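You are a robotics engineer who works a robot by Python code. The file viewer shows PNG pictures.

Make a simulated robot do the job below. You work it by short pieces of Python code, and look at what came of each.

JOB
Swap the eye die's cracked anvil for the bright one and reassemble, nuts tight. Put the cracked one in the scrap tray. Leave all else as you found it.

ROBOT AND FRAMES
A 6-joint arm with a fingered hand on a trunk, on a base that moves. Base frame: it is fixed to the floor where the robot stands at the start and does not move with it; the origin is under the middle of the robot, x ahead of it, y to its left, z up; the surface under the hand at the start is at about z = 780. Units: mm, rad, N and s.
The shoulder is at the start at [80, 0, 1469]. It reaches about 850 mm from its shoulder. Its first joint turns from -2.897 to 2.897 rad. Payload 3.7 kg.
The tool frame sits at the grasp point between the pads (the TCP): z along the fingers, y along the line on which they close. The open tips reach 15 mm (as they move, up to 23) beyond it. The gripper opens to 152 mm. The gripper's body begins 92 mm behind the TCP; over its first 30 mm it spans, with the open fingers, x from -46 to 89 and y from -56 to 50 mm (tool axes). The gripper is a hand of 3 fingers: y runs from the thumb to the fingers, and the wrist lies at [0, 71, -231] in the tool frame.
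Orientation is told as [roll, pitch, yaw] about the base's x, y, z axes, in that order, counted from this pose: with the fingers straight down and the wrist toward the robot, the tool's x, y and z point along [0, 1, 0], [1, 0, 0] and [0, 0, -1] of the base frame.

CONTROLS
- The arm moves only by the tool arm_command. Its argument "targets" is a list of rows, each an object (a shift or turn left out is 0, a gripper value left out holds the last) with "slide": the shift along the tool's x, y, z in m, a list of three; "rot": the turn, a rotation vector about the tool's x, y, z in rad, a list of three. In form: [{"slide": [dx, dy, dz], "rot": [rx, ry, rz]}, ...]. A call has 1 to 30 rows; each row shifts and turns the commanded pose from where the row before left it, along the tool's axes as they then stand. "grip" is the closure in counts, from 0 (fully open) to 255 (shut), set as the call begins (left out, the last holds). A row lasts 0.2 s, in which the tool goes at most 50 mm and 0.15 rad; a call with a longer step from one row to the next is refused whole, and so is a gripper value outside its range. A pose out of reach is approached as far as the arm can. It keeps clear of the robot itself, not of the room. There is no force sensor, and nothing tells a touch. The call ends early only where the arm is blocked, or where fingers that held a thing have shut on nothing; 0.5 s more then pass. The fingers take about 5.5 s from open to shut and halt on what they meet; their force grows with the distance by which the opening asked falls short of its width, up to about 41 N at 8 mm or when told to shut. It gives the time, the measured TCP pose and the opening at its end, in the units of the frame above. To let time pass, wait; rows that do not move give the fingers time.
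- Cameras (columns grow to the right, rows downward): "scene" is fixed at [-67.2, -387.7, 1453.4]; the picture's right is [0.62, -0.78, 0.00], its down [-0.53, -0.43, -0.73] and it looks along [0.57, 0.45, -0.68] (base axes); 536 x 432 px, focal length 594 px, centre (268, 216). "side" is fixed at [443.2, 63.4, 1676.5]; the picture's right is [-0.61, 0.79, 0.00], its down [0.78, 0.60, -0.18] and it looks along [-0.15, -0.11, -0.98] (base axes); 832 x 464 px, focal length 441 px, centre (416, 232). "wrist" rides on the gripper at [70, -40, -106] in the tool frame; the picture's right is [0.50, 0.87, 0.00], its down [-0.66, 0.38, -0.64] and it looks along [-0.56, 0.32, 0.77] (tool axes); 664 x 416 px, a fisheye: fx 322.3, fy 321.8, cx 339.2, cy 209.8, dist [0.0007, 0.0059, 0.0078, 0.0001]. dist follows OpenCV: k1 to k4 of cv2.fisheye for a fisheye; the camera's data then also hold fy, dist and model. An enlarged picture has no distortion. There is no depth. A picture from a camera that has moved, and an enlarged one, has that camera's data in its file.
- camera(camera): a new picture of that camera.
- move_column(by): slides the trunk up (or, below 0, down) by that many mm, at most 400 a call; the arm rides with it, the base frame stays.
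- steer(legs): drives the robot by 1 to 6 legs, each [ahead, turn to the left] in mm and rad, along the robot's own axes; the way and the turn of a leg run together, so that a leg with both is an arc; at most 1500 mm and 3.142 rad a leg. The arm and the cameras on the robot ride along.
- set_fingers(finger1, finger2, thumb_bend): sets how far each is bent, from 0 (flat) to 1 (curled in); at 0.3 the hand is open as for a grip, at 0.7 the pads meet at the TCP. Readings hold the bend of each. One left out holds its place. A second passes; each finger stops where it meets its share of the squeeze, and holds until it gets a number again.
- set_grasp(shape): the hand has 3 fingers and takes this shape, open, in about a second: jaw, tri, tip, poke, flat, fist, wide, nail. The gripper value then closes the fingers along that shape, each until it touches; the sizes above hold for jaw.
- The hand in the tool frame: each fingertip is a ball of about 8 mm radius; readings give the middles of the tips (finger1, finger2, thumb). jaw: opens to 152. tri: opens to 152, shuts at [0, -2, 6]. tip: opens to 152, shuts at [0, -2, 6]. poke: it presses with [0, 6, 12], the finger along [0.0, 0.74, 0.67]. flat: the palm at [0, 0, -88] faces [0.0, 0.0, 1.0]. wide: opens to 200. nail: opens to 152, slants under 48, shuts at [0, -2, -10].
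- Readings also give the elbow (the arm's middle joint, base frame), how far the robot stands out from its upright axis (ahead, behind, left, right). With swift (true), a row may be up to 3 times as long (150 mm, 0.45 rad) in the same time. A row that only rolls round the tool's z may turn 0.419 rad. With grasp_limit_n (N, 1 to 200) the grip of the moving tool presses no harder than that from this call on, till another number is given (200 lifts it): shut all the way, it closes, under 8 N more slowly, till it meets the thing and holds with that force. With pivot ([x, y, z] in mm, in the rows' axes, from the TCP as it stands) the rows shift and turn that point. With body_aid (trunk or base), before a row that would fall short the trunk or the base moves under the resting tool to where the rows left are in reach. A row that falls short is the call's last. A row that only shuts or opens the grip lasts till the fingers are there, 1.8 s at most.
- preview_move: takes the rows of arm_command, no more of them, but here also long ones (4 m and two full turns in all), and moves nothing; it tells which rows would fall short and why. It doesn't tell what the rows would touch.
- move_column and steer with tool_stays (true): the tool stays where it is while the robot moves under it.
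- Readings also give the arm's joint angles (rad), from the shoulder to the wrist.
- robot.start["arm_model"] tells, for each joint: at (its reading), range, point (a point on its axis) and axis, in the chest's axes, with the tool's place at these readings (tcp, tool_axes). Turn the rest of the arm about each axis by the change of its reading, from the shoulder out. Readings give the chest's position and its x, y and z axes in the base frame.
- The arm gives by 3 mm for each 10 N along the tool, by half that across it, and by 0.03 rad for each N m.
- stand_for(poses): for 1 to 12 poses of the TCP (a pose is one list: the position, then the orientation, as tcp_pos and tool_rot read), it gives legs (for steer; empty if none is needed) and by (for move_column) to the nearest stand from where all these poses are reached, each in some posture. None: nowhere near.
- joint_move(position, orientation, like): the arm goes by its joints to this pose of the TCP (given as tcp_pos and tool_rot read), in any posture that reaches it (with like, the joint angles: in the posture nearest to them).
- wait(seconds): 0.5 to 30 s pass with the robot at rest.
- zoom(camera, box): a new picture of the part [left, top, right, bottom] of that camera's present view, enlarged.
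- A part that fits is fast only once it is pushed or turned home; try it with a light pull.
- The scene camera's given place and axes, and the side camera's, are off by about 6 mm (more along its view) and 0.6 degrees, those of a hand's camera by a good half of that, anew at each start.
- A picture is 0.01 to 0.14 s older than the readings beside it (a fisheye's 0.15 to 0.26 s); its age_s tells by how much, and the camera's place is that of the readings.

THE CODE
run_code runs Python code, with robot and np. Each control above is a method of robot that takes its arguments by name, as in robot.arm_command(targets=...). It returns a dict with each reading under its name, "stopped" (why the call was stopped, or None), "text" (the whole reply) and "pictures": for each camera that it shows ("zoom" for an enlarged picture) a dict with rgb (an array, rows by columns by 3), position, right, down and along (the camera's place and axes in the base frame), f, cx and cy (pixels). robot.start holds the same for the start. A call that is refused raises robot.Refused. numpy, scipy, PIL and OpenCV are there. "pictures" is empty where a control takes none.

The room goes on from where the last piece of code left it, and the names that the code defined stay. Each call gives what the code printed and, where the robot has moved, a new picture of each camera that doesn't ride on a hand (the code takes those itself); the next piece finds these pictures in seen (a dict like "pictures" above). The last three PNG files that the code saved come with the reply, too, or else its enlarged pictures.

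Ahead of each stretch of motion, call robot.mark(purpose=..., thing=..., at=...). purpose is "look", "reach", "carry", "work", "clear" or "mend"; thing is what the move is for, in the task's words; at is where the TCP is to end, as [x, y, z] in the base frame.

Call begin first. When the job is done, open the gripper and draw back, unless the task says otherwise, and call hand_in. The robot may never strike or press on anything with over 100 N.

Request:
begin()

```text
The code runs in /workdir/runs/start0.
clock: 0.0
tcp_pos: [454.8, -205.7, 910.5]
tool_rot: [0.0, -0.001, -0.001]
grip_width: 151.9
shape: jaw
bend: [0.3, 0.3, 0.3]
fingertips: [[73.0, 41.9, 6.2], [-73.1, 42.1, 6.2], [-0.3, -84.2, 6.5]]
joint angles: [0.433, 0.677, 0.0, 0.7, -0.302, -2.011, -0.473]
elbow: [300.2, -99.7, 1225.1]
trunk travel left (down, up): [-829.0, 11.0]
robot x, y, heading: [2.4, 1.3, -0.001]
stands out: [586.0, 268.0, 304.0, 304.0]
chest position: [-0.1, 0.4, 1469.3]
chest axes: [[1.0, 0.0, 0.0], [0.0, 1.0, 0.0001], [0.0, -0.0001, 1.0]]
at 0 s; pictures: scene, side
```

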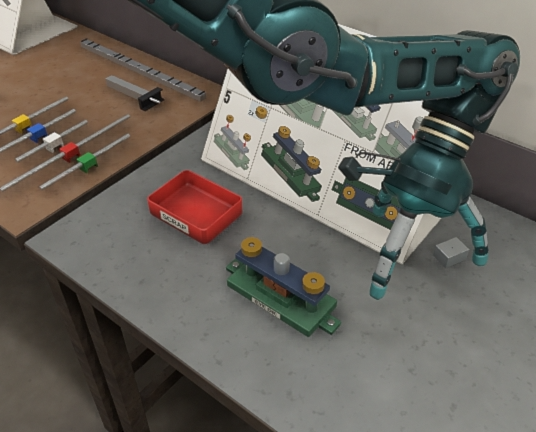

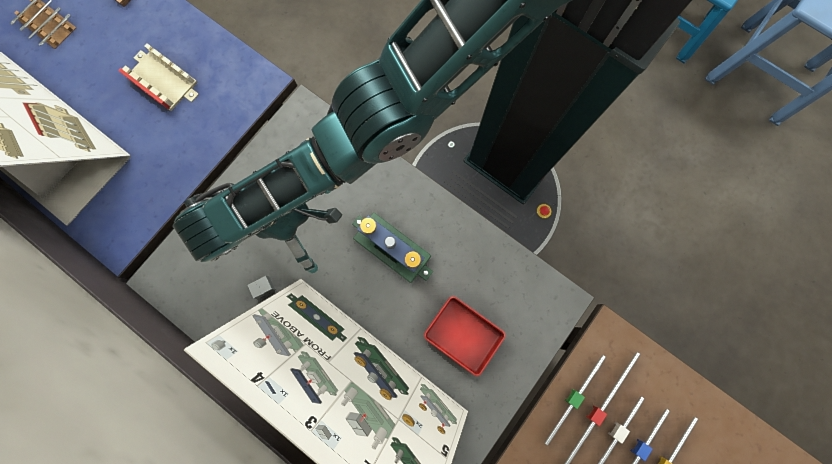

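```python
from PIL import Image
import json
def save(p,name):
    Image.fromarray(p['rgb']).save(name)
def zoom(cam,box,name):
    r=robot.zoom(camera=cam,box=box)
    p=r['pictures']['zoom']
    save(p,name)
    return p
print(robot.start.keys())
print(robot.start['arm_model'])
for k,p in robot.start['pictures'].items():
    print(k,{a:b for a,b in p.items() if a!='rgb'})
z1=zoom('side',[180,270,480,464],'a.png')
z2=zoom('scene',[215,220,355,340],'b.png')
z3=zoom('side',[340,200,445,295],'c.png')
print(z1['rgb'].shape,{a:b for a,b in z1.items() if a!='rgb'})
```

```text
dict_keys(['stopped', 'text', 'clock', 'tcp_pos', 'tool_rot', 'grip_width', 'shape', 'bend', 'fingertips', 'joint angles', 'elbow', 'trunk travel left (down, up)', 'robot x, y, heading', 'stands out', 'chest position', 'chest axes', 'pictures', 'arm_model'])
{'at': [0.43302, 0.67754, 0.0, 0.6997, -0.30247, -2.0101, -0.47229], 'range': [[-2.86234, 2.86234], [-1.15192, 2.16421], [0.0, 0.0], [0.03491, 2.56563], [-2.86234, 2.86234], [-2.00713, 0.95993], [-3.00197, 3.00197]], 'point': [[80.0, 0.1, 98.3], [80.0, 0.1, 0.1], [138.2, -26.8, -79.7], [299.0, -101.1, -243.9], [367.4, -132.8, -294.4], [526.0, -206.1, -328.6], [481.0, -206.1, -382.2]], 'axis': [[0.0, -0.0001, -1.0], [-0.4196, -0.9077, 0.0001], [0.0, 0.0, 0.0], [-0.4196, -0.9077, 0.0001], [0.8908, -0.4117, -0.1923], [-0.3485, -0.8905, 0.2924], [-0.6428, 0.0, -0.7661]], 'slides': [False, False, False, False, False, False, False], 'tcp': [455.3, -206.1, -559.2], 'tool_axes': [[0.0, 1.0, 0.0], [1.0, 0.0, 0.0], [0.0, 0.0, -1.0]]}
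scene {'position': array([ -67.2, -387.7, 1453.4]), 'right': array([ 0.6226, -0.7826,  0.    ]), 'down': array([-0.5343, -0.4251, -0.7306]), 'along': array([ 0.5718,  0.4549, -0.6828]), 'f': 593.5, 'cx': 268.0, 'cy': 216.0, 'age_s': 0.075}
wrist {'position': array([ 415.4, -135.2, 1014.8]), 'right': array([ 8.653e-01,  5.012e-01, -5.000e-04]), 'down': array([ 0.3838, -0.662 ,  0.6437]), 'along': array([ 0.3222, -0.5572, -0.7653]), 'f': 322.3, 'cx': 339.2, 'cy': 209.8, 'fy': 321.8, 'dist': array([0.0007, 0.0059, 0.0078, 0.0001]), 'model': 'fisheye', 'age_s': 0.215}
side {'position': array([ 443.2,   63.4, 1676.5]), 'right': array([-0.6128,  0.7902,  0.    ]), 'down': array([ 0.7766,  0.6023, -0.1849]), 'along': array([-0.1461, -0.1133, -0.9827]), 'f': 441.4, 'cx': 416.0, 'cy': 232.0, 'age_s': 0.068}
(464, 832, 3) {'position': array([ 443.2,   63.4, 1676.5]), 'right': array([-0.6128,  0.7902,  0.    ]), 'down': array([ 0.7766,  0.6023, -0.1849]), 'along': array([-0.1461, -0.1133, -0.9827]), 'f': 1055.8, 'cx': 621.7, 'cy': -90.9, 'age_s': 0.068}
at 0 s; pictures: a.png, b.png, c.png
```

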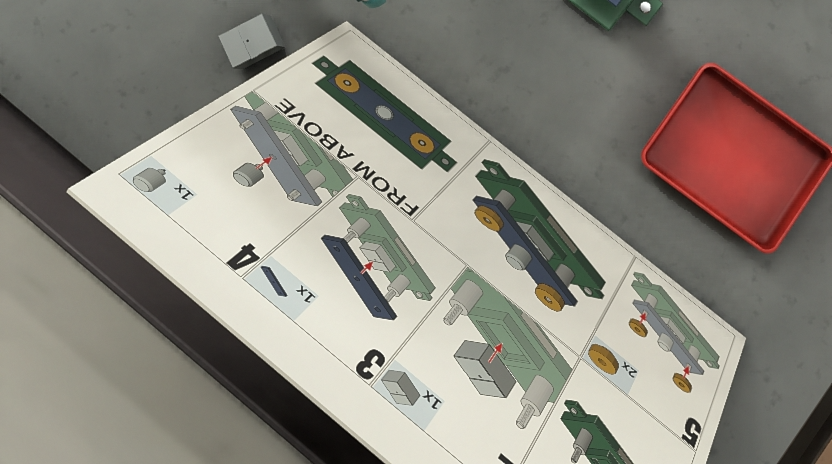

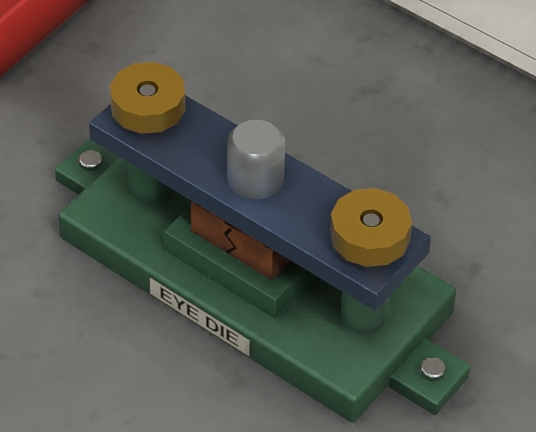

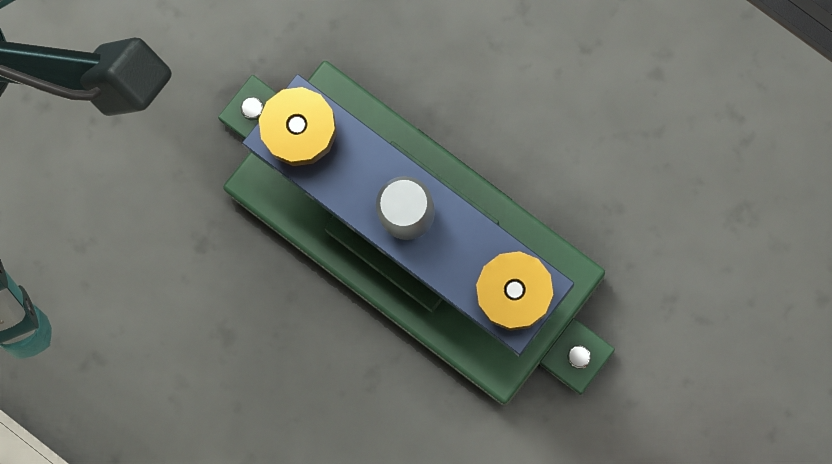

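```python
def zr(cam,box,name,rot=0):
    p=zoom(cam,box,name)
    if rot: Image.fromarray(p['rgb']).rotate(rot,expand=True,resample=Image.BICUBIC).save(name)
    return p
p=zr('side',[205,295,325,385],'a.png',215)
p=zr('side',[255,330,365,420],'b.png',215)
p=zr('side',[300,375,420,464],'c.png',215)
```

```text
at 0 s; pictures: a.png, b.png, c.png
```

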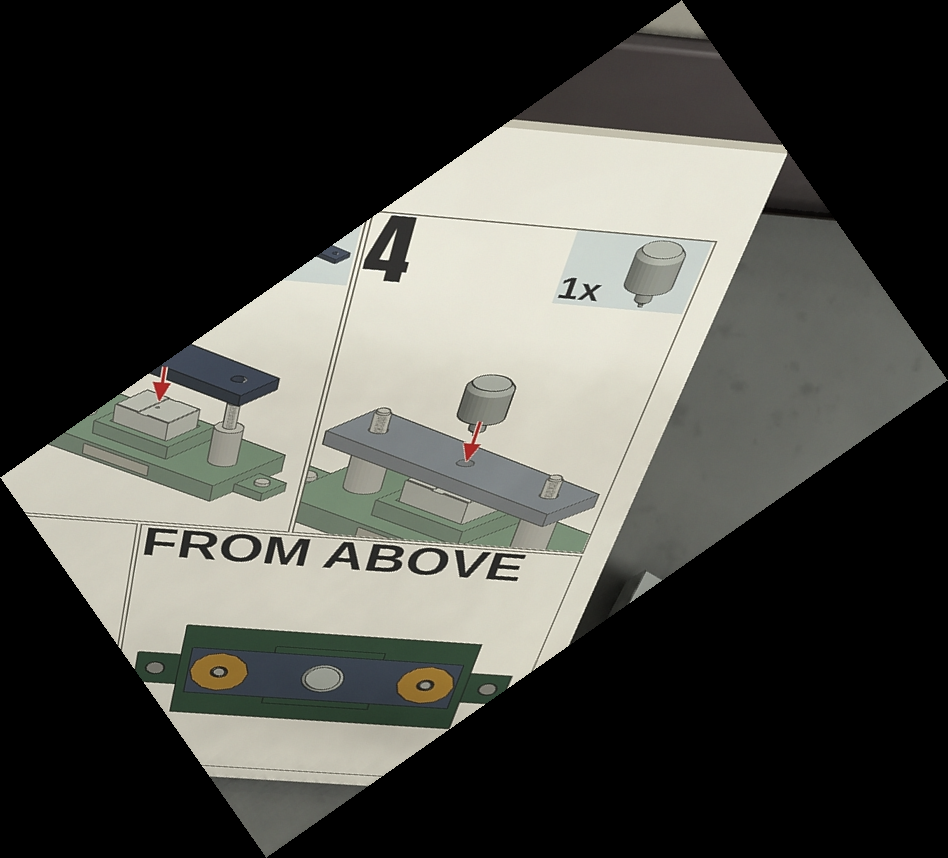

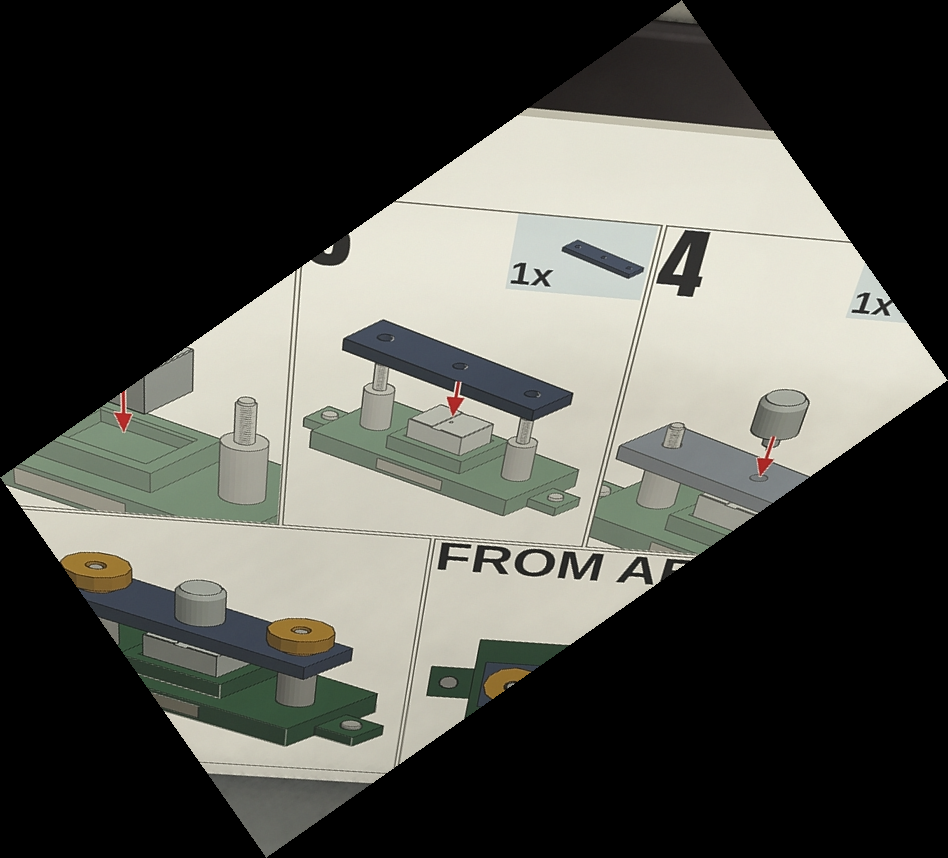

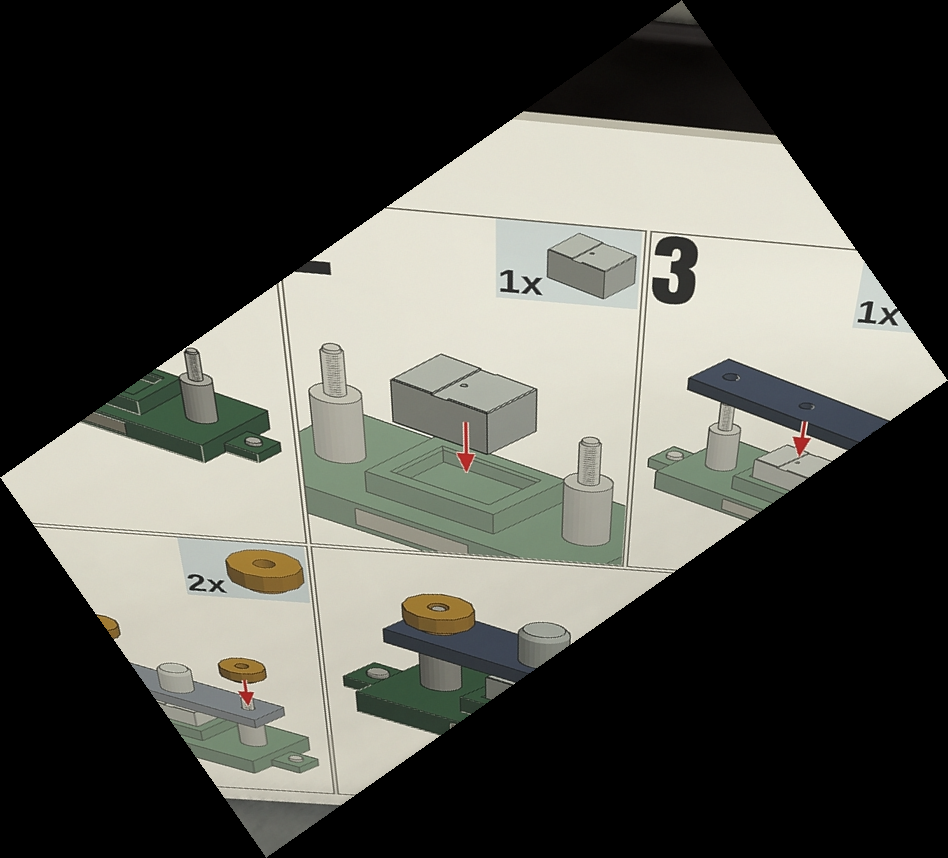

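```python
p=zr('scene',[195,70,375,230],'a.png')
p=zr('scene',[410,215,500,285],'b.png')
save(robot.start['pictures']['wrist'],'c.png')
```

```text
at 0 s; pictures: a.png, b.png, c.png
```

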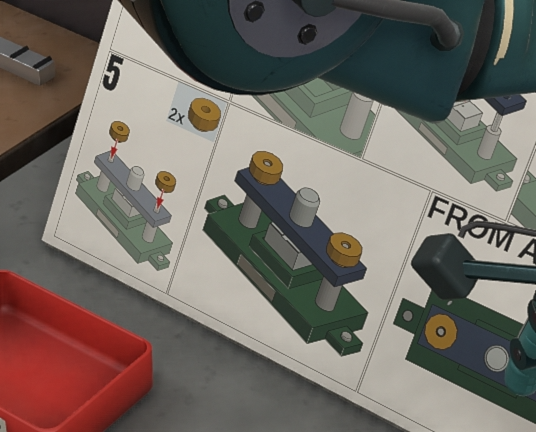

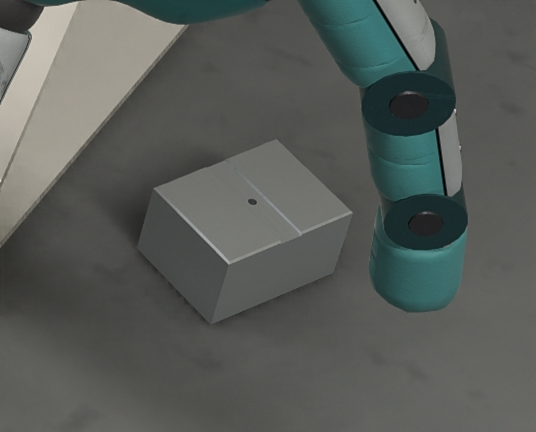

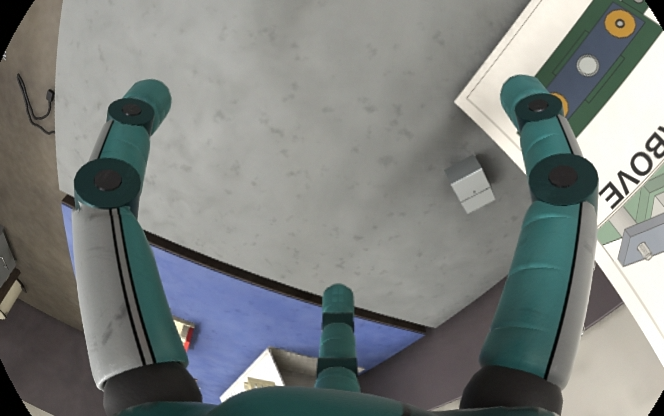

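```python
import cv2
def ray(p,u,v):
    if p.get('model')=='fisheye':
        K=np.array([[p['f'],0,p['cx']],[0,p['fy'],p['cy']],[0,0,1]])
        q=cv2.fisheye.undistortPoints(np.array([[[u,v]]],float),K,np.array(p['dist'],float))[0,0]
        x,y=q
    else:
        x=(u-p['cx'])/p['f']; y=(v-p['cy'])/p.get('fy',p['f'])
    d=np.array(p['along'])+x*np.array(p['right'])+y*np.array(p['down'])
    return np.array(p['position'],float),d/np.linalg.norm(d)
def onz(p,u,v,z):
    o,d=ray(p,u,v); return o+d*(z-o[2])/d[2]
def tri(*obs):
    A=np.zeros((3,3));b=np.zeros(3);R=[]
    for p,u,v in obs:
        o,d=ray(p,u,v);M=np.eye(3)-np.outer(d,d);A+=M;b+=M@o;R.append((o,M))
    x=np.linalg.solve(A,b)
    return x,[float(np.linalg.norm(M@(x-o))) for o,M in R]
def proj(p,X):
    d=np.array(X,float)-np.array(p['position'])
    c=np.array([d@np.array(p['right']),d@np.array(p['down']),d@np.array(p['along'])])
    if p.get('model')=='fisheye':
        r=np.hypot(c[0],c[1]);th=np.arctan2(r,c[2]);k=p['dist']
        td=th*(1+k[0]*th**2+k[1]*th**4+k[2]*th**6+k[3]*th**8)
        return np.array([p['cx']+p['f']*td*c[0]/r,p['cy']+p['fy']*td*c[1]/r])
    return np.array([p['cx']+p['f']*c[0]/c[2],p['cy']+p.get('fy',p['f'])*c[1]/c[2]])
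np.set_printoptions(precision=2,suppress=True)
for n,a,b in [('studL(+y)',(148,90),(515,289)),('studR(-y)',(371,219),(297,124)),('punch',(256,138),(403,202)),('boltL',(90,158),(580,356)),('boltR',(433,367),(251,107)),
  ('plate c1',(90,123),(574,283)),('plate c2',(378,294),(297,74)),('plate c3',(430,237),(243,143)),('base c1',(59,215),(605,271)),('base c2',(355,400),(325,61)),('base c3',(455,288),(223,188))]:
    print(n,tri((z2,*a),(z3,*b)))
zsA=zr('side',[236,268,286,308],'a.png')
zcA=zr('scene',[410,215,500,285],'b.png')
zwA=zr('wrist',[430,145,510,225],'c.png')
```

```text
studL(+y) (array([368.45,  -7.06, 857.78]), [3.8405362955598137, 3.8405362955597786])
studR(-y) (array([ 368.98, -113.12,  857.55]), [3.363891004557869, 3.3638910045578077])
punch (array([368.64, -60.25, 865.89]), [3.3195793575343377, 3.319579357534355])
boltL (array([368.25,  25.67, 796.58]), [3.9754996627417567, 3.975499662741707])
boltR (array([ 369.21, -145.86,  795.67]), [3.1731126226263955, 3.1731126226263955])
plate c1 (array([351.2 ,   8.47, 843.28]), [3.8361089795010903, 3.8361089795011134])
plate c2 (array([ 351.98, -129.01,  843.09]), [3.500421981760786, 3.5004219817609035])
plate c3 (array([ 386.55, -128.43,  842.38]), [3.4134259295355753, 3.413425929535621])
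base c1 (array([334.68,  12.8 , 800.38]), [3.865925499836693, 3.86592549983672])
base c2 (array([ 335.66, -133.02,  799.99]), [3.455299858358365, 3.4552998583584205])
base c3 (array([ 403.21, -132.63,  799.55]), [3.3298197259586546, 3.329819725958669])
at 0 s; pictures: a.png, b.png, c.png
```

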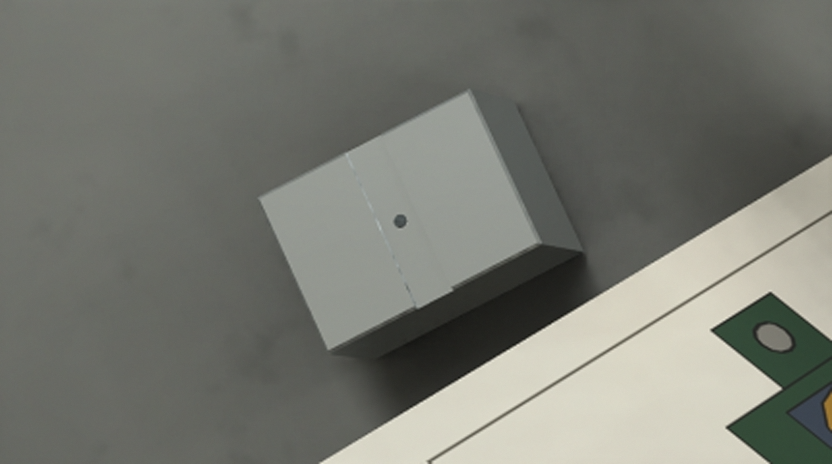

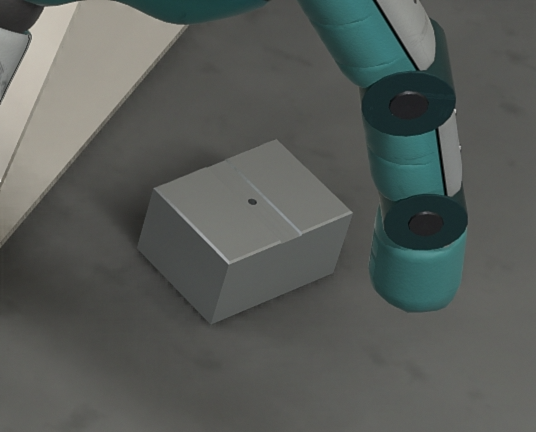

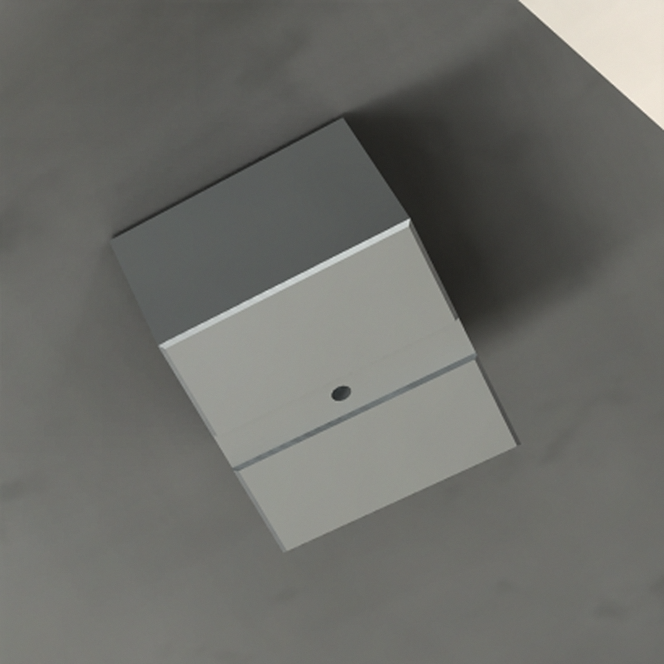

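```python
S0=robot.start['pictures']['side'];C0=robot.start['pictures']['scene'];W0=robot.start['pictures']['wrist']
print({a:b for a,b in zwA.items() if a!='rgb'})
anv=[('hole',(400,220.5),(252.5,201.5),(341,393)),('t1',(471,90),(153,188),(411,219)),('t2',(259,198),(229,265),(159,346)),('t3',(328,351),(352,213),(283,552)),('t4',(541,244),(277,139),(520,446)),('b2',None,(212,324),(111,238)),('b1',(517,104),(137,247),(344,118))]
for n,a,b,c in anv:
    print(n,'sc+wr',tri((zcA,*b),(zwA,*c)), 'side+wr', tri((zsA,*a),(zwA,*c)) if a else None,'s+s',tri((zsA,*a),(zcA,*b)) if a else None)
for n,a,b in [('sheet BL',(468,411),(202,159)),('sheet BR',(301,279),(403,264)),('tray1',(453,296),(205,232)),('tray2',(505,335),(148,198)),('tray3',(478,375),(186,170)),('tray4',(424,335),(243,199)),('table corner',(593,295),(25,243))]:
    print(n,tri((S0,*a),(C0,*b)))
print('sheet TR on z', [onz(S0,184,349,z) for z in (950,1000,1050)])
for uv in [(300,85),(127,283),(593,295),(490,464)]: print(onz(S0,*uv,783))
p=zr('scene',[330,120,530,320],'a.png')
p=zr('side',[160,150,360,300],'b.png')
```

```text
{'position': array([ 415.4, -135.2, 1014.8]), 'right': array([ 0.87,  0.5 , -0.  ]), 'down': array([ 0.38, -0.66,  0.64]), 'along': array([ 0.32, -0.56, -0.77]), 'f': 2179.2, 'cx': -631.0, 'cy': 520.7, 'age_s': 0.215}
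hole sc+wr (array([ 602.48, -215.57,  796.62]), [0.6481987932281176, 0.6481987932281906]) side+wr (array([ 587.12, -209.29,  813.69]), [0.251285340544884, 0.2512853405448783]) s+s (array([ 590.63, -215.38,  805.88]), [3.7926163170321345, 3.7926163170320497])
t1 sc+wr (array([ 590.75, -193.23,  796.59]), [0.822457815702673, 0.8224578157029518]) side+wr (array([ 558.06, -193.3 ,  841.23]), [11.887337566182241, 11.887337566182165]) s+s (array([ 558.96, -205.93,  832.13]), [3.1468409716692993, 3.146840971669401])
t2 sc+wr (array([ 576.79, -221.11,  798.03]), [0.7097110853256735, 0.7097110853258305]) side+wr (array([ 609.89, -244.9 ,  753.3 ]), [6.093448576838246, 6.0934485768381546]) s+s (array([ 595.2 , -227.61,  791.54]), [12.220049334808207, 12.220049334808207])
t3 sc+wr (array([ 613.99, -237.65,  797.72]), [0.260327025839513, 0.26032702583961215]) side+wr (array([ 611.19, -222.37,  800.12]), [13.192935029241136, 13.192935029241076]) s+s (array([ 623.79, -225.43,  779.33]), [11.230879764160003, 11.23087976415998])
t4 sc+wr (array([ 628.81, -210.31,  795.8 ]), [0.29158565786252566, 0.2915856578628177]) side+wr (array([ 569.06, -182.91,  855.45]), [6.525868365245036, 6.525868365245005]) s+s (array([ 584.96, -203.32,  822.29]), [19.508825757814137, 19.508825757814186])
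b2 sc+wr (array([ 577.12, -220.9 ,  774.87]), [1.304543404019848, 1.304543404019891]) side+wr None s+s None
b1 sc+wr (array([ 590.51, -193.1 ,  774.15]), [1.2219610518125008, 1.2219610518125368]) side+wr (array([ 557.24, -192.14,  823.68]), [11.234864814833964, 11.2348648148339]) s+s (array([ 559.23, -205.57,  810.46]), [2.7502855940350894, 2.750285594035191])
sheet BL (array([527.82, 246.54, 791.59]), [5.690024539930935, 5.690024539931044])
sheet BR (array([ 531.25, -166.73,  787.  ]), [4.480764343484639, 4.480764343484587])
tray1 (array([374.61,  93.66, 816.96]), [5.424478335989564, 5.424478335989653])
tray2 (array([372.65, 215.63, 820.97]), [4.574122730584928, 4.574122730584832])
tray3 (array([462.34, 218.02, 821.2 ]), [4.756236320708323, 4.756236320708382])
tray4 (array([466.4 ,  94.47, 820.07]), [4.811941682550789, 4.811941682550633])
table corner (array([200.45, 313.92, 792.84]), [4.167071703163455, 4.167071703163428])
sheet TR on z [array([ 712.08, -196.42,  950.  ]), array([ 693.57, -178.54, 1000.  ]), array([ 675.07, -160.66, 1050.  ])]
[ 206.82 -442.51  783.  ]
[ 750.08 -435.9   783.  ]
[194.4  319.77 783.  ]
[575.04 341.2  783.  ]
at 0 s; pictures: a.png, b.png
```

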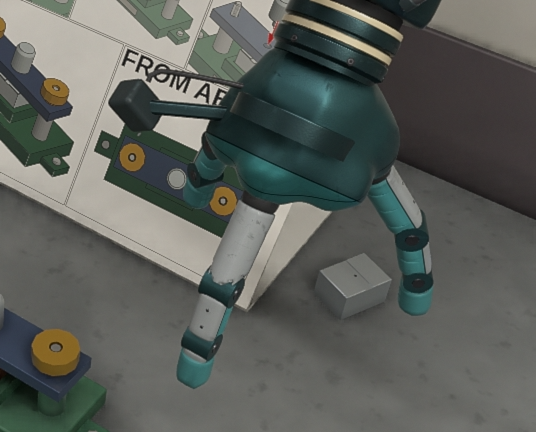

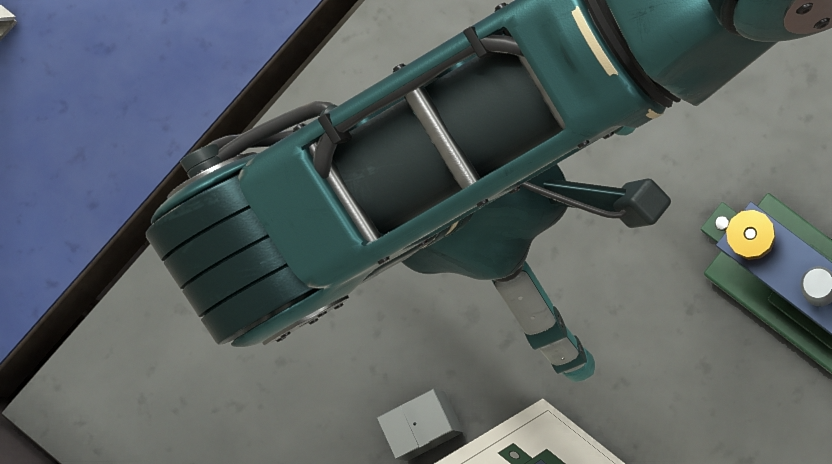

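```python
from scipy.spatial.transform import Rotation as Ro
from scipy.optimize import least_squares
AM=robot.start['arm_model']
R0=np.array([[0,1,0],[1,0,0],[0,0,-1.]]).T
def Rof(rpy): return Ro.from_euler('xyz',rpy).as_matrix()@R0
def rpyof(R): return Ro.from_matrix(R@R0.T).as_euler('xyz')
CH=np.array(robot.start['chest position'])
def fk(q,chest=None):
    chest=CH if chest is None else chest
    R=np.eye(3);t=np.zeros(3);pts=[]
    for i in range(7):
        a=np.array(AM['axis'][i]);p=np.array(AM['point'][i])
        pts.append(R@p+t+chest)
        if np.linalg.norm(a)<.5: continue
        Ri=Ro.from_rotvec(a/np.linalg.norm(a)*(q[i]-AM['at'][i])).as_matrix()
        t=t+R@(p-Ri@p);R=R@Ri
    return R@np.array(AM['tcp'])+t+chest,R@np.array(AM['tool_axes']).T,pts
RG=np.array(AM['range']);IDX=[0,1,3,4,5,6]
def ik(pos,R,q0,chest=None):
    def f(x):
        q=np.zeros(7);q[IDX]=x
        p,Rr,_=fk(q,chest)
        return np.r_[p-pos,200*Ro.from_matrix(Rr@R.T).as_rotvec()]
    s=least_squares(f,np.array(q0)[IDX]);q=np.zeros(7);q[IDX]=s.x
    return q,np.linalg.norm(s.fun)
for pos in ([372,-112,845],[372,-6,845],[600,-215,795]):
  for sg in (1,-1):
    q=np.array(robot.start['joint angles']);print(pos,sg)
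    for y in np.arange(0,6.4,0.4)*sg:
        q,e=ik(np.array(pos,float),Rof([0,0,y]),q)
        ok=np.all((q>=RG[:,0]-1e-6)&(q<=RG[:,1]+1e-6))
        print('  %.1f'%y,q,'%.1f'%e,ok)
```

```text
[372, -112, 845] 1
  0.0 [ 0.3   0.28  0.    1.14 -0.22 -2.08 -0.34] 0.0 False
  0.4 [ 0.23  0.23  0.    1.21 -0.43 -1.99 -0.7 ] 0.0 True
  0.8 [ 0.18  0.16  0.    1.3  -0.59 -1.85 -1.03] 0.0 True
  1.2 [ 0.15  0.08  0.    1.4  -0.68 -1.65 -1.34] 0.0 True
  1.6 [ 0.14 -0.    0.    1.51 -0.7  -1.41 -1.66] 0.0 True
  2.0 [ 0.18 -0.08  0.    1.59 -0.62 -1.14 -2.03] 0.0 True
  2.4 [ 0.26 -0.13  0.    1.64 -0.38 -0.91 -2.52] 0.0 True
  2.8 [ 0.38 -0.15  0.    1.66  0.03 -0.81 -3.19] 0.0 False
  3.2 [ 0.48 -0.13  0.    1.64  0.43 -0.93 -3.84] 0.0 False
  3.6 [ 0.56 -0.07  0.    1.58  0.63 -1.18 -4.31] 0.0 False
  4.0 [ 0.59  0.01  0.    1.49  0.7  -1.44 -4.67] 0.0 False
  4.4 [ 0.59  0.09  0.    1.39  0.67 -1.68 -4.98] 0.0 False
  4.8 [ 0.55  0.17  0.    1.29  0.57 -1.87 -5.29] 0.0 False
  5.2 [ 0.49  0.24  0.    1.19  0.41 -2.01 -5.63] 0.0 False
  5.6 [ 0.43  0.28  0.    1.14  0.19 -2.09 -5.99] 0.0 False
  6.0 [ 0.35  0.29  0.    1.12 -0.05 -2.11 -6.36] 0.0 False
[372, -112, 845] -1
  -0.0 [ 0.3   0.28  0.    1.14 -0.22 -2.08 -0.34] 0.0 False
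  -0.4 [ 0.37  0.29  0.    1.12  0.02 -2.11  0.03] 0.0 False
  -0.8 [ 0.45  0.27  0.    1.15  0.26 -2.07  0.4 ] 0.0 False
  -1.2 [ 0.51  0.22  0.    1.22  0.46 -1.97  0.76] 0.0 True
  -1.6 [ 0.56  0.15  0.    1.32  0.61 -1.82  1.08] 0.0 True
  -2.0 [ 0.59  0.07  0.    1.42  0.69 -1.61  1.39] 0.0 True
  -2.4 [ 0.59 -0.02  0.    1.52  0.69 -1.37  1.71] 0.0 True
  -2.8 [ 0.54 -0.09  0.    1.6   0.59 -1.1   2.09] 0.0 True
  -3.2 [ 0.45 -0.14  0.    1.65  0.33 -0.88  2.62] 0.0 True
  -3.6 [ 0.34 -0.15  0.    1.66 -0.1  -0.82  3.3 ] 0.0 False
  -4.0 [ 0.24 -0.12  0.    1.63 -0.47 -0.97  3.93] 0.0 False
  -4.4 [ 0.17 -0.06  0.    1.57 -0.65 -1.22  4.37] 0.0 False
  -4.8 [ 0.14  0.02  0.    1.48 -0.7  -1.48  4.72] 0.0 False
  -5.2 [ 0.15  0.11  0.    1.37 -0.66 -1.71  5.03] 0.0 False
  -5.6 [ 0.19  0.19  0.    1.27 -0.55 -1.9   5.35] 0.0 False
  -6.0 [ 0.25  0.25  0.    1.18 -0.37 -2.03  5.69] 0.0 False
[372, -6, 845] 1
  0.0 [ 0.02  0.22  0.    1.23 -0.01 -2.14 -0.02] 0.0 False
  0.4 [-0.06  0.2   0.    1.25 -0.25 -2.11 -0.4 ] 0.0 False
  0.8 [-0.13  0.16  0.    1.31 -0.46 -2.01 -0.75] 0.0 True
  1.2 [-0.18  0.09  0.    1.4  -0.6  -1.85 -1.08] 0.0 True
  1.6 [-0.22  0.01  0.    1.49 -0.69 -1.64 -1.38] 0.0 True
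  2.0 [-0.22 -0.07  0.    1.58 -0.69 -1.39 -1.7 ] 0.0 True
  2.4 [-0.17 -0.15  0.    1.66 -0.6  -1.12 -2.07] 0.0 True
  2.8 [-0.08 -0.2   0.    1.7  -0.34 -0.88 -2.59] 0.0 True
  3.2 [ 0.05 -0.21  0.    1.71  0.09 -0.81 -3.29] 0.0 False
  3.6 [ 0.16 -0.18  0.    1.69  0.47 -0.96 -3.93] 0.0 False
  4.0 [ 0.24 -0.12  0.    1.63  0.65 -1.23 -4.38] 0.0 False
  4.4 [ 0.27 -0.04  0.    1.55  0.7  -1.49 -4.72] 0.0 False
  4.8 [ 0.25  0.04  0.    1.45  0.66 -1.73 -5.02] 0.0 False
  5.2 [ 0.21  0.12  0.    1.36  0.55 -1.92 -5.33] 0.0 False
  5.6 [ 0.15  0.18  0.    1.28  0.38 -2.05 -5.67] 0.0 False
  6.0 [ 0.07  0.21  0.    1.24  0.16 -2.13 -6.04] 0.0 False
[372, -6, 845] -1
  -0.0 [ 0.02  0.22  0.    1.23 -0.01 -2.14 -0.02] 0.0 False
  -0.4 [ 0.09  0.2   0.    1.25  0.23 -2.11  0.36] 0.0 False
  -0.8 [ 0.17  0.16  0.    1.3   0.44 -2.02  0.71] 0.0 False
  -1.2 [ 0.22  0.1   0.    1.39  0.59 -1.87  1.04] 0.0 True
  -1.6 [ 0.26  0.02  0.    1.48  0.68 -1.66  1.35] 0.0 True
  -2.0 [ 0.26 -0.06  0.    1.57  0.7  -1.42  1.66] 0.0 True
  -2.4 [ 0.22 -0.14  0.    1.65  0.62 -1.15  2.02] 0.0 True
  -2.8 [ 0.13 -0.19  0.    1.7   0.38 -0.9   2.52] 0.0 True
  -3.2 [ 0.01 -0.21  0.    1.71 -0.04 -0.81  3.21] 0.0 False
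  -3.6 [-0.11 -0.19  0.    1.69 -0.44 -0.94  3.87] 0.0 False
  -4.0 [-0.19 -0.13  0.    1.64 -0.64 -1.2   4.33] 0.0 False
  -4.4 [-0.22 -0.05  0.    1.56 -0.7  -1.46  4.68] 0.0 False
  -4.8 [-0.21  0.03  0.    1.46 -0.67 -1.7   4.99] 0.0 False
  -5.2 [-0.17  0.11  0.    1.37 -0.57 -1.9   5.3 ] 0.0 False
  -5.6 [-0.11  0.17  0.    1.29 -0.4  -2.04  5.63] 0.0 False
  -6.0 [-0.04  0.21  0.    1.24 -0.18 -2.12  6.  ] 0.0 False
[600, -215, 795] 1
  0.0 [ 0.36  0.79  0.    0.24 -0.23 -1.32 -0.26] 114.0 True
  0.4 [ 0.33  0.78  0.    0.24 -0.44 -1.24 -0.52] 107.4 True
  0.8 [ 0.31  0.77  0.    0.24 -0.64 -1.11 -0.77] 97.1 True
  1.2 [ 0.3   0.75  0.    0.24 -0.81 -0.95 -1.  ] 84.6 True
  1.6 [ 0.3   0.73  0.    0.24 -0.95 -0.75 -1.24] 71.3 True
  2.0 [ 0.32  0.71  0.    0.24 -1.03 -0.52 -1.5 ] 59.5 True
  2.4 [ 0.35  0.7   0.    0.24 -0.93 -0.28 -1.93] 51.3 True
  2.8 [ 0.4   0.7   0.    0.24  0.24 -0.14 -3.42] 48.9 False
  3.2 [ 0.44  0.71  0.    0.24  1.   -0.34 -4.5 ] 52.9 False
  3.6 [ 0.47  0.72  0.    0.24  1.02 -0.58 -4.86] 62.2 False
  4.0 [ 0.49  0.73  0.    0.24  0.92 -0.8  -5.11] 74.7 False
  4.4 [ 0.49  0.75  0.    0.24  0.77 -0.99 -5.34] 87.9 False
  4.8 [ 0.47  0.77  0.    0.24  0.59 -1.15 -5.58] 100.0 False
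  5.2 [ 0.45  0.78  0.    0.24  0.39 -1.26 -5.83] 109.5 False
  5.6 [ 0.42  0.79  0.    0.24  0.17 -1.33 -6.09] 115.1 False
  6.0 [ 0.38  0.79  0.    0.24 -0.06 -1.34 -6.36] 116.1 False
[600, -215, 795] -1
  -0.0 [ 0.36  0.79  0.    0.24 -0.23 -1.32 -0.26] 114.0 True
  -0.4 [ 0.39  0.79  0.    0.24  0.   -1.34  0.  ] 116.3 True
  -0.8 [ 0.43  0.79  0.    0.24  0.23 -1.32  0.27] 113.9 True
  -1.2 [ 0.46  0.78  0.    0.24  0.45 -1.23  0.53] 107.1 True
  -1.6 [ 0.48  0.77  0.    0.24  0.65 -1.11  0.78] 96.7 True
  -2.0 [ 0.49  0.75  0.    0.24  0.82 -0.94  1.01] 84.1 True
  -2.4 [ 0.49  0.73  0.    0.24  0.95 -0.74  1.25] 70.9 True
  -2.8 [ 0.46  0.71  0.    0.24  1.03 -0.51  1.51] 59.1 True
  -3.2 [ 0.43  0.7   0.    0.24  0.92 -0.27  1.95] 51.1 True
  -3.6 [0.39 0.7  0.   0.24 2.84 0.14 0.36] 49.0 True
  -4.0 [0.34 0.71 0.   0.24 2.14 0.35 1.38] 53.2 True
  -4.4 [0.31 0.72 0.   0.24 2.13 0.59 1.72] 62.6 True
  -4.8 [0.3  0.74 0.   0.24 2.23 0.81 1.97] 75.1 True
  -5.2 [0.3  0.75 0.   0.24 2.38 1.   2.21] 88.3 False
  -5.6 [0.31 0.77 0.   0.24 2.55 1.15 2.44] 100.4 False
  -6.0 [0.34 0.78 0.   0.24 2.76 1.27 2.69] 109.7 False
at 0 s; pictures: none, as the robot has not moved
```

```python
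for back in (50,70,90,110):
  ch=CH-np.array([back,0,0])
  for pos in ([375,-112,845],[375,-6,845],[375,-6,890]):
    res=[]
    for sg in (1,-1):
        q=np.array(robot.start['joint angles'])
        for y in np.arange(0,3.8,0.1)*sg:
            q,e=ik(np.array(pos,float),Rof([0,0,y]),q,ch)
            ok=np.all((q>=RG[:,0]-1e-6)&(q<=RG[:,1]+1e-6)) and e<.5
            res.append((y,ok,q[3],q[5]))
    res=np.array(sorted(res));g=res[res[:,1]>0]
    print(back,pos,'yaw',g[0,0].round(1),g[-1,0].round(1),'bad inside',res[(res[:,1]==0)&(res[:,0]>g[0,0])&(res[:,0]<g[-1,0])][:,0],'elbow min',res[:,2].min().round(2),'q6',res[:,3].min().round(2),res[:,3].max().round(2))
print([onz(S0,*uv,0) for uv in [(683,60),(708,82),(775,124),(560,220),(415,160)]])
p=zr('side',[330,0,832,280],'a.png')
```

```text
50 [375, -112, 845] yaw -3.3 2.7 bad inside [] elbow min 0.77 q6 -1.97 -0.81
50 [375, -6, 845] yaw -3.0 3.0 bad inside [-0.4 -0.3 -0.2 -0.1  0.  -0.   0.1  0.2  0.3] elbow min 0.92 q6 -2.03 -0.81
50 [375, -6, 890] yaw -3.0 3.0 bad inside [-1.  -0.9 -0.8 -0.7 -0.6 -0.5 -0.4 -0.3 -0.2 -0.1  0.  -0.   0.1  0.2
  0.3  0.4  0.5  0.6  0.7  0.8  0.9  1. ] elbow min 1.17 q6 -2.24 -0.98
70 [375, -112, 845] yaw -3.3 2.7 bad inside [] elbow min 0.55 q6 -1.86 -0.8
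70 [375, -6, 845] yaw -3.0 3.0 bad inside [] elbow min 0.75 q6 -1.96 -0.81
70 [375, -6, 890] yaw -3.0 3.0 bad inside [-0.9 -0.8 -0.7 -0.6 -0.5 -0.4 -0.3 -0.2 -0.1  0.  -0.   0.1  0.2  0.3
  0.4  0.5  0.6  0.7  0.8  0.9] elbow min 1.05 q6 -2.19 -0.98
90 [375, -112, 845] yaw -3.3 0.3 bad inside [-0.8 -0.7 -0.6 -0.5 -0.4 -0.3 -0.2 -0.1  0.  -0.   0.1  0.2] elbow min -0.9 q6 -1.72 -0.52
90 [375, -6, 845] yaw -3.0 3.0 bad inside [] elbow min 0.49 q6 -1.84 -0.8
90 [375, -6, 890] yaw -3.0 3.0 bad inside [-0.8 -0.7 -0.6 -0.5 -0.4 -0.3 -0.2 -0.1  0.  -0.   0.1  0.2  0.3  0.4
  0.5  0.6  0.7  0.8] elbow min 0.91 q6 -2.13 -0.97
110 [375, -112, 845] yaw -1.3 0.8 bad inside [-1.2 -1.1 -1.  -0.9 -0.8 -0.7 -0.6 -0.5 -0.4 -0.3 -0.2 -0.1  0.  -0.
  0.1  0.2  0.3  0.4  0.5  0.6  0.7] elbow min -0.82 q6 -1.66 -0.44
110 [375, -6, 845] yaw -0.7 3.0 bad inside [-0.6 -0.5 -0.4 -0.3 -0.2 -0.1  0.  -0.   0.1  0.2  0.3  0.4  0.5  0.6] elbow min -0.88 q6 -1.69 -0.5
110 [375, -6, 890] yaw -3.0 3.0 bad inside [-0.5 -0.4 -0.3 -0.2 -0.1  0.  -0.   0.1  0.2  0.3  0.4  0.5] elbow min 0.72 q6 -2.04 -0.96
[array([-1065.3 ,   302.71,     0.  ]), array([-1042.9 ,   436.59,     0.  ]), array([-1049.21,   746.58,     0.  ]), array([-186.35,  283.09,    0.  ]), array([ -34.45, -312.08,    0.  ])]
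at 0 s; pictures: a.png
```

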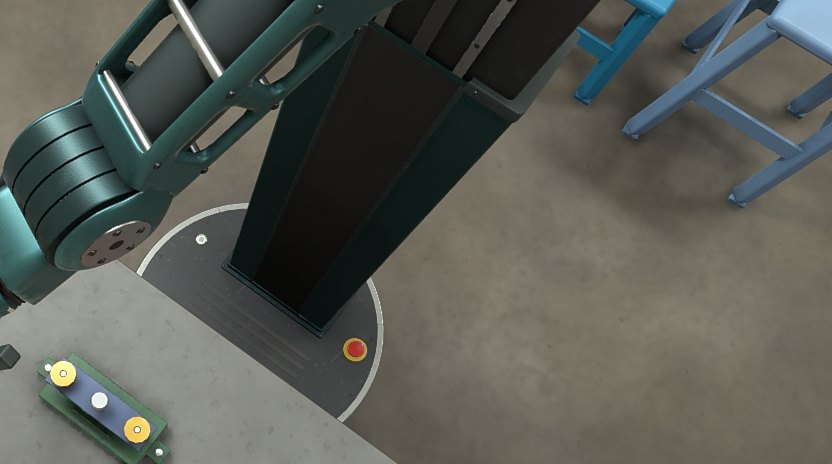

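```python
LOG=[]
ST={}
def upd(r,show=True):
    ST['r']=r;ST['p']=np.array(r['tcp_pos']);ST['rpy']=np.array(r['tool_rot'])
    if 'joint angles' in r: ST['q']=np.array(r['joint angles'])
    if 'chest position' in r: ST['ch']=np.array(r['chest position'])
    LOG.append((r['clock'],ST.get('cp'),ST.get('cy'),ST['p'],ST['rpy'],r['grip_width']))
    if show: print('t',r['clock'],'pos',ST['p'],'rpy',r['tool_rot'],'cmd',ST.get('cp'),np.round(ST.get('cy',0),3),'w',r['grip_width'],'stop',r['stopped'],'\n   tips',r.get('fingertips'),'q',r.get('joint angles'),'chest',r.get('chest position'))
    return r
def g_of(w): return int(round(np.clip(255*(1-w/152),0,255)))
def rows_for(poses):
    p,R=ST['cp'].copy(),ST['cR'].copy();rows=[]
    for pn,Rn in poses:
        rows.append({'slide':[float(v) for v in R.T@(pn-p)/1000],'rot':[float(v) for v in Ro.from_matrix(R.T@Rn).as_rotvec()]})
        p,R=pn,Rn
    return rows
def path(wps,v=35,w=0.145):
    # wps: (pos, yaw[, mm per row]); straight pieces
    out=[];p=ST['cp'].copy();y=ST['cy']
    for wp in wps:
        pn=np.array(wp[0],float);yn=wp[1];vv=wp[2] if len(wp)>2 else v
        n=max(1,int(np.ceil(max(np.linalg.norm(pn-p)/vv,abs(yn-y)/w)-1e-9)))
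        for i in range(1,n+1): out.append((p+(pn-p)*i/n,y+(yn-y)*i/n))
        p,y=pn,yn
    return out
def run(pts,show=True,**kw):
    r=None
    for i in range(0,len(pts),30):
        part=pts[i:i+30]
        poses=[(p,Rof([0,0,y])@ST.get('tilt',np.eye(3))) for p,y in part]
        r=robot.arm_command(targets=rows_for(poses),**kw)
        ST['cp'],ST['cR'],ST['cy']=poses[-1][0].copy(),poses[-1][1],part[-1][1]
        upd(r,show)
        if r['stopped']: print('STOPPED',r['text']);break
    return r
def go(wps,v=35,w=0.145,**kw): return run(path(wps,v,w),**kw)
def prev(wps,v=35,w=0.145):
    pts=path(wps,v,w)[:30]
    print(robot.preview_move(targets=rows_for([(p,Rof([0,0,y])) for p,y in pts]))['text'])
robot.mark(purpose='reach',thing='right nut of the eye die',at=[372,-113,885])
r=upd(robot.steer(legs=[[-75,0]]))
print(r['text'])
ST['cp']=ST['p'].copy();ST['cy']=ST['rpy'][2];ST['cR']=Rof([0,0,ST['cy']])
prev([([376,-170,905],-0.9),([372,-113,900],-1.7)])
```

```text
t 1.5 pos [ 376.  -206.   911.8] rpy [0.001, -0.002, 0.001] cmd None 0 w 151.9 stop None 
   tips [[73.0, 41.9, 6.2], [-73.1, 42.1, 6.2], [-0.3, -84.2, 6.5]] q [0.433, 0.677, 0.0, 0.7, -0.302, -2.011, -0.473] chest [-80.8, 0.1, 1469.2]
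clock: 1.5
tcp_pos: [376.0, -206.0, 911.8]
tool_rot: [0.001, -0.002, 0.001]
grip_width: 151.9
shape: jaw
bend: [0.3, 0.3, 0.3]
fingertips: [[73.0, 41.9, 6.2], [-73.1, 42.1, 6.2], [-0.3, -84.2, 6.5]]
joint angles: [0.433, 0.677, 0.0, 0.7, -0.302, -2.011, -0.473]
elbow: [222.1, -99.7, 1223.2]
trunk travel left (down, up): [-829.0, 11.0]
robot x, y, heading: [-77.1, -0.9, 0.003]
stands out: [582.0, 268.0, 304.0, 304.0]
chest position: [-80.8, 0.1, 1469.2]
chest axes: [[1.0, 0.0, 0.0042], [0.0, 1.0, 0.0], [-0.0042, 0.0, 1.0]]
would fall short: row 2, 4, 6, 8, 9, 10, 11, 12 (row 2: joint 5 at its end (1 is at the shoulder); short by 6.0 mm and 0.122 rad; another posture of the arm reaches the last pose; with body_aid the robot looks for a place from which the rows are in reach)
fingertips at the last pose, as now bent (base frame): [[443.0, -164.0, 892.0], [299.0, -145.0, 892.0], [387.0, -30.0, 892.0]]
at 2 s; pictures: scene, side
```

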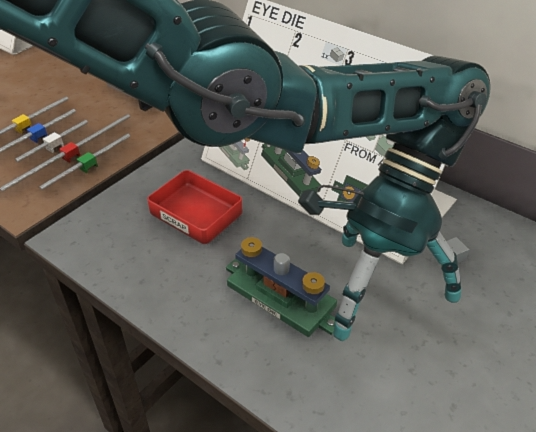

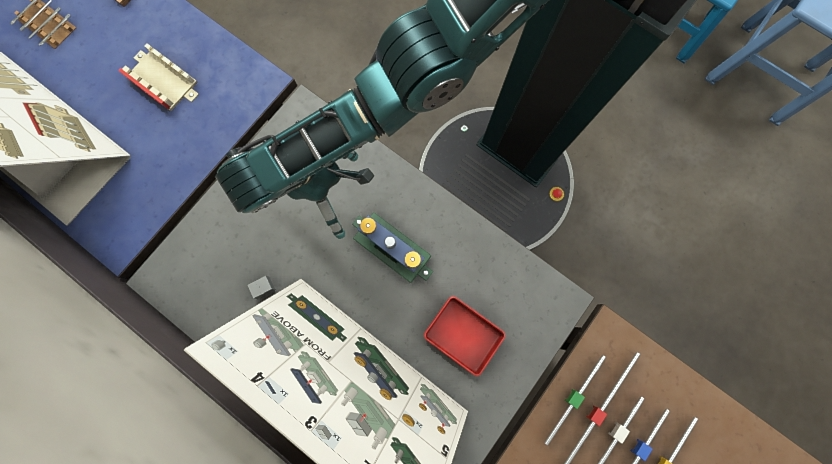

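```python
r=robot.camera(camera='wrist');print(r['text'])
def chk(wps,v=35,w=0.145,chest=None,verbose=False):
    q=ST['q'].copy();worst=9
    for p,y in path(wps,v,w):
        q,e=ik(p,Rof([0,0,y]),q,ST['ch'] if chest is None else chest)
        m=np.minimum(q-RG[:,0],RG[:,1]-q)[IDX].min()
        worst=min(worst,m)
        if verbose or m<0.0 or e>.5: print('  ',p,round(y,2),q,round(e,1),round(m,3))
    print('margin',round(worst,3),'end q',q)
chk([([380,-206,892],-0.5),([378,-180,892],-1.1),([372,-125,892],-1.7)],verbose=True)
prev([([380,-206,892],-0.5),([378,-180,892],-1.1),([372,-125,892],-1.7)])
p=zr('scene',[235,0,435,110],'a.png')
```

```text
taken
   [ 377.   -206.    906.85] -0.12 [ 0.45  0.72  0.    0.6  -0.22 -1.98 -0.34] 0.0 0.025
   [ 378.  -206.   901.9] -0.25 [ 0.46  0.77  0.    0.47 -0.15 -1.93 -0.22] 0.0 0.078
   [ 379.   -206.    896.95] -0.37 [ 0.48  0.87  0.    0.24 -0.07 -1.8  -0.1 ] 0.3 0.2
   [ 380. -206.  892.] -0.5 [ 0.5   0.86  0.    0.24  0.   -1.79  0.  ] 2.8 0.2
   [ 379.6 -200.8  892. ] -0.62 [ 0.5   0.86  0.    0.24  0.08 -1.79  0.1 ] 1.0 0.2
   [ 379.2 -195.6  892. ] -0.74 [ 0.51  0.93  0.    0.07  0.15 -1.69  0.19] 0.0 0.037
   [ 378.8 -190.4  892. ] -0.86 [ 0.52  0.98  0.   -0.06  0.22 -1.59  0.27] 0.0 -0.091
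   [ 378.4 -185.2  892. ] -0.98 [ 0.53  1.02  0.   -0.16  0.29 -1.51  0.34] 0.0 -0.191
   [ 378. -180.  892.] -1.1 [ 0.53  1.05  0.   -0.25  0.36 -1.43  0.4 ] 0.0 -0.28
   [ 376.8 -169.   892. ] -1.22 [ 0.53  1.09  0.   -0.36  0.44 -1.32  0.45] 0.0 -0.398
   [ 375.6 -158.   892. ] -1.34 [ 0.52  1.12  0.   -0.47  0.52 -1.22  0.49] 0.0 -0.502
   [ 374.4 -147.   892. ] -1.46 [ 0.52  1.15  0.   -0.56  0.61 -1.13  0.52] 0.0 -0.596
   [ 373.2 -136.   892. ] -1.58 [ 0.51  1.17  0.   -0.65  0.72 -1.03  0.53] 0.0 -0.683
   [ 372. -125.  892.] -1.7 [ 0.49  1.18  0.   -0.73  0.84 -0.94  0.53] 0.0 -0.765
margin -0.765 end q [ 0.49  1.18  0.   -0.73  0.84 -0.94  0.53]
would fall short: row 4 (row 4: the arm is stretched; short by 5.0 mm and 0.07 rad; another posture of the arm reaches the last pose; with body_aid the robot looks for a place from which the rows are in reach)
fingertips at the last pose, as now bent (base frame): [[444.0, -176.0, 884.0], [299.0, -157.0, 884.0], [388.0, -42.0, 884.0]]
at 2 s; pictures: scene, side, a.png
```

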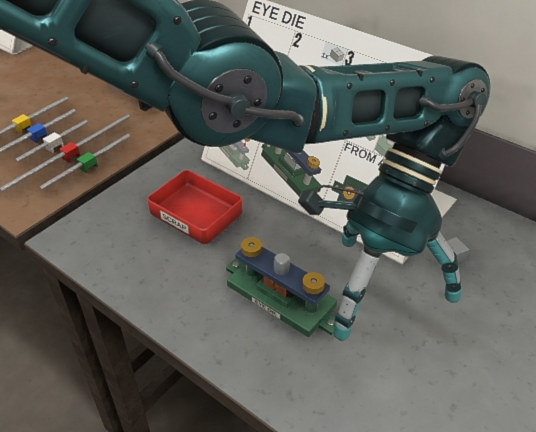

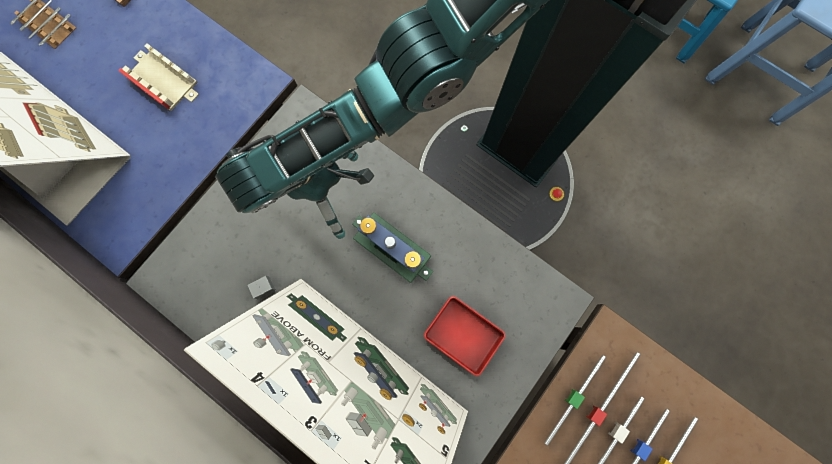

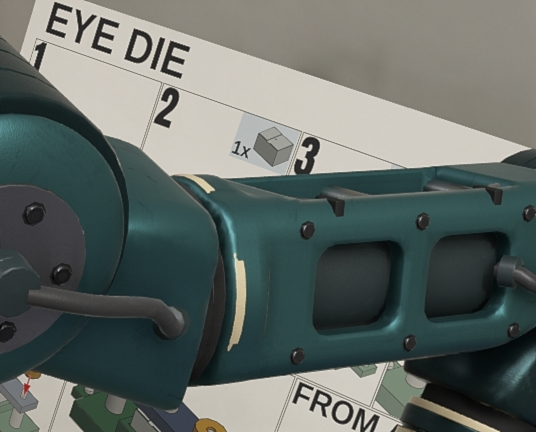

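```python
wps=[([377,-200,900],-0.7),([376,-180,894],-1.2),([372,-125,892],-1.75)]
chk(wps,verbose=True);prev(wps)
```

```text
[ 376.2  -204.8   909.44] -0.14 [ 0.45  0.71  0.    0.64 -0.22 -2.01 -0.33] 0.0 -0.002
   [ 376.4  -203.6   907.08] -0.28 [ 0.46  0.73  0.    0.58 -0.13 -2.   -0.2 ] 0.0 0.009
   [ 376.6  -202.4   904.72] -0.42 [ 0.48  0.75  0.    0.54 -0.04 -1.98 -0.07] 0.0 0.025
   [ 376.8  -201.2   902.36] -0.56 [ 0.5   0.75  0.    0.52  0.04 -1.97  0.06] 0.0 0.042
   [ 377. -200.  900.] -0.7 [ 0.52  0.75  0.    0.52  0.13 -1.95  0.19] 0.0 0.056
   [ 376.75 -195.    898.5 ] -0.82 [ 0.53  0.71  0.    0.58  0.21 -1.96  0.31] 0.0 0.044
   [ 376.5 -190.   897. ] -0.95 [ 0.53  0.68  0.    0.65  0.29 -1.97  0.44] 0.0 0.04
   [ 376.25 -185.    895.5 ] -1.07 [ 0.54  0.64  0.    0.72  0.36 -1.96  0.57] 0.0 0.047
   [ 376. -180.  894.] -1.2 [ 0.55  0.6   0.    0.79  0.43 -1.94  0.69] 0.0 0.064
   [ 375.   -166.25  893.5 ] -1.34 [ 0.54  0.53  0.    0.92  0.51 -1.93  0.86] 0.0 0.08
   [ 374.  -152.5  893. ] -1.48 [ 0.53  0.46  0.    1.03  0.58 -1.89  1.02] 0.0 0.118
   [ 373.   -138.75  892.5 ] -1.61 [ 0.51  0.4   0.    1.13  0.63 -1.83  1.17] 0.0 0.173
   [ 372. -125.  892.] -1.75 [ 0.5   0.34  0.    1.22  0.67 -1.77  1.32] 0.0 0.241
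margin -0.002 end q [ 0.5   0.34  0.    1.22  0.67 -1.77  1.32]
every row is in reach
fingertips at the last pose, as now bent (base frame): [[441.0, -180.0, 883.0], [297.0, -153.0, 883.0], [392.0, -42.0, 883.0]]
at 2 s; pictures: scene, side
```

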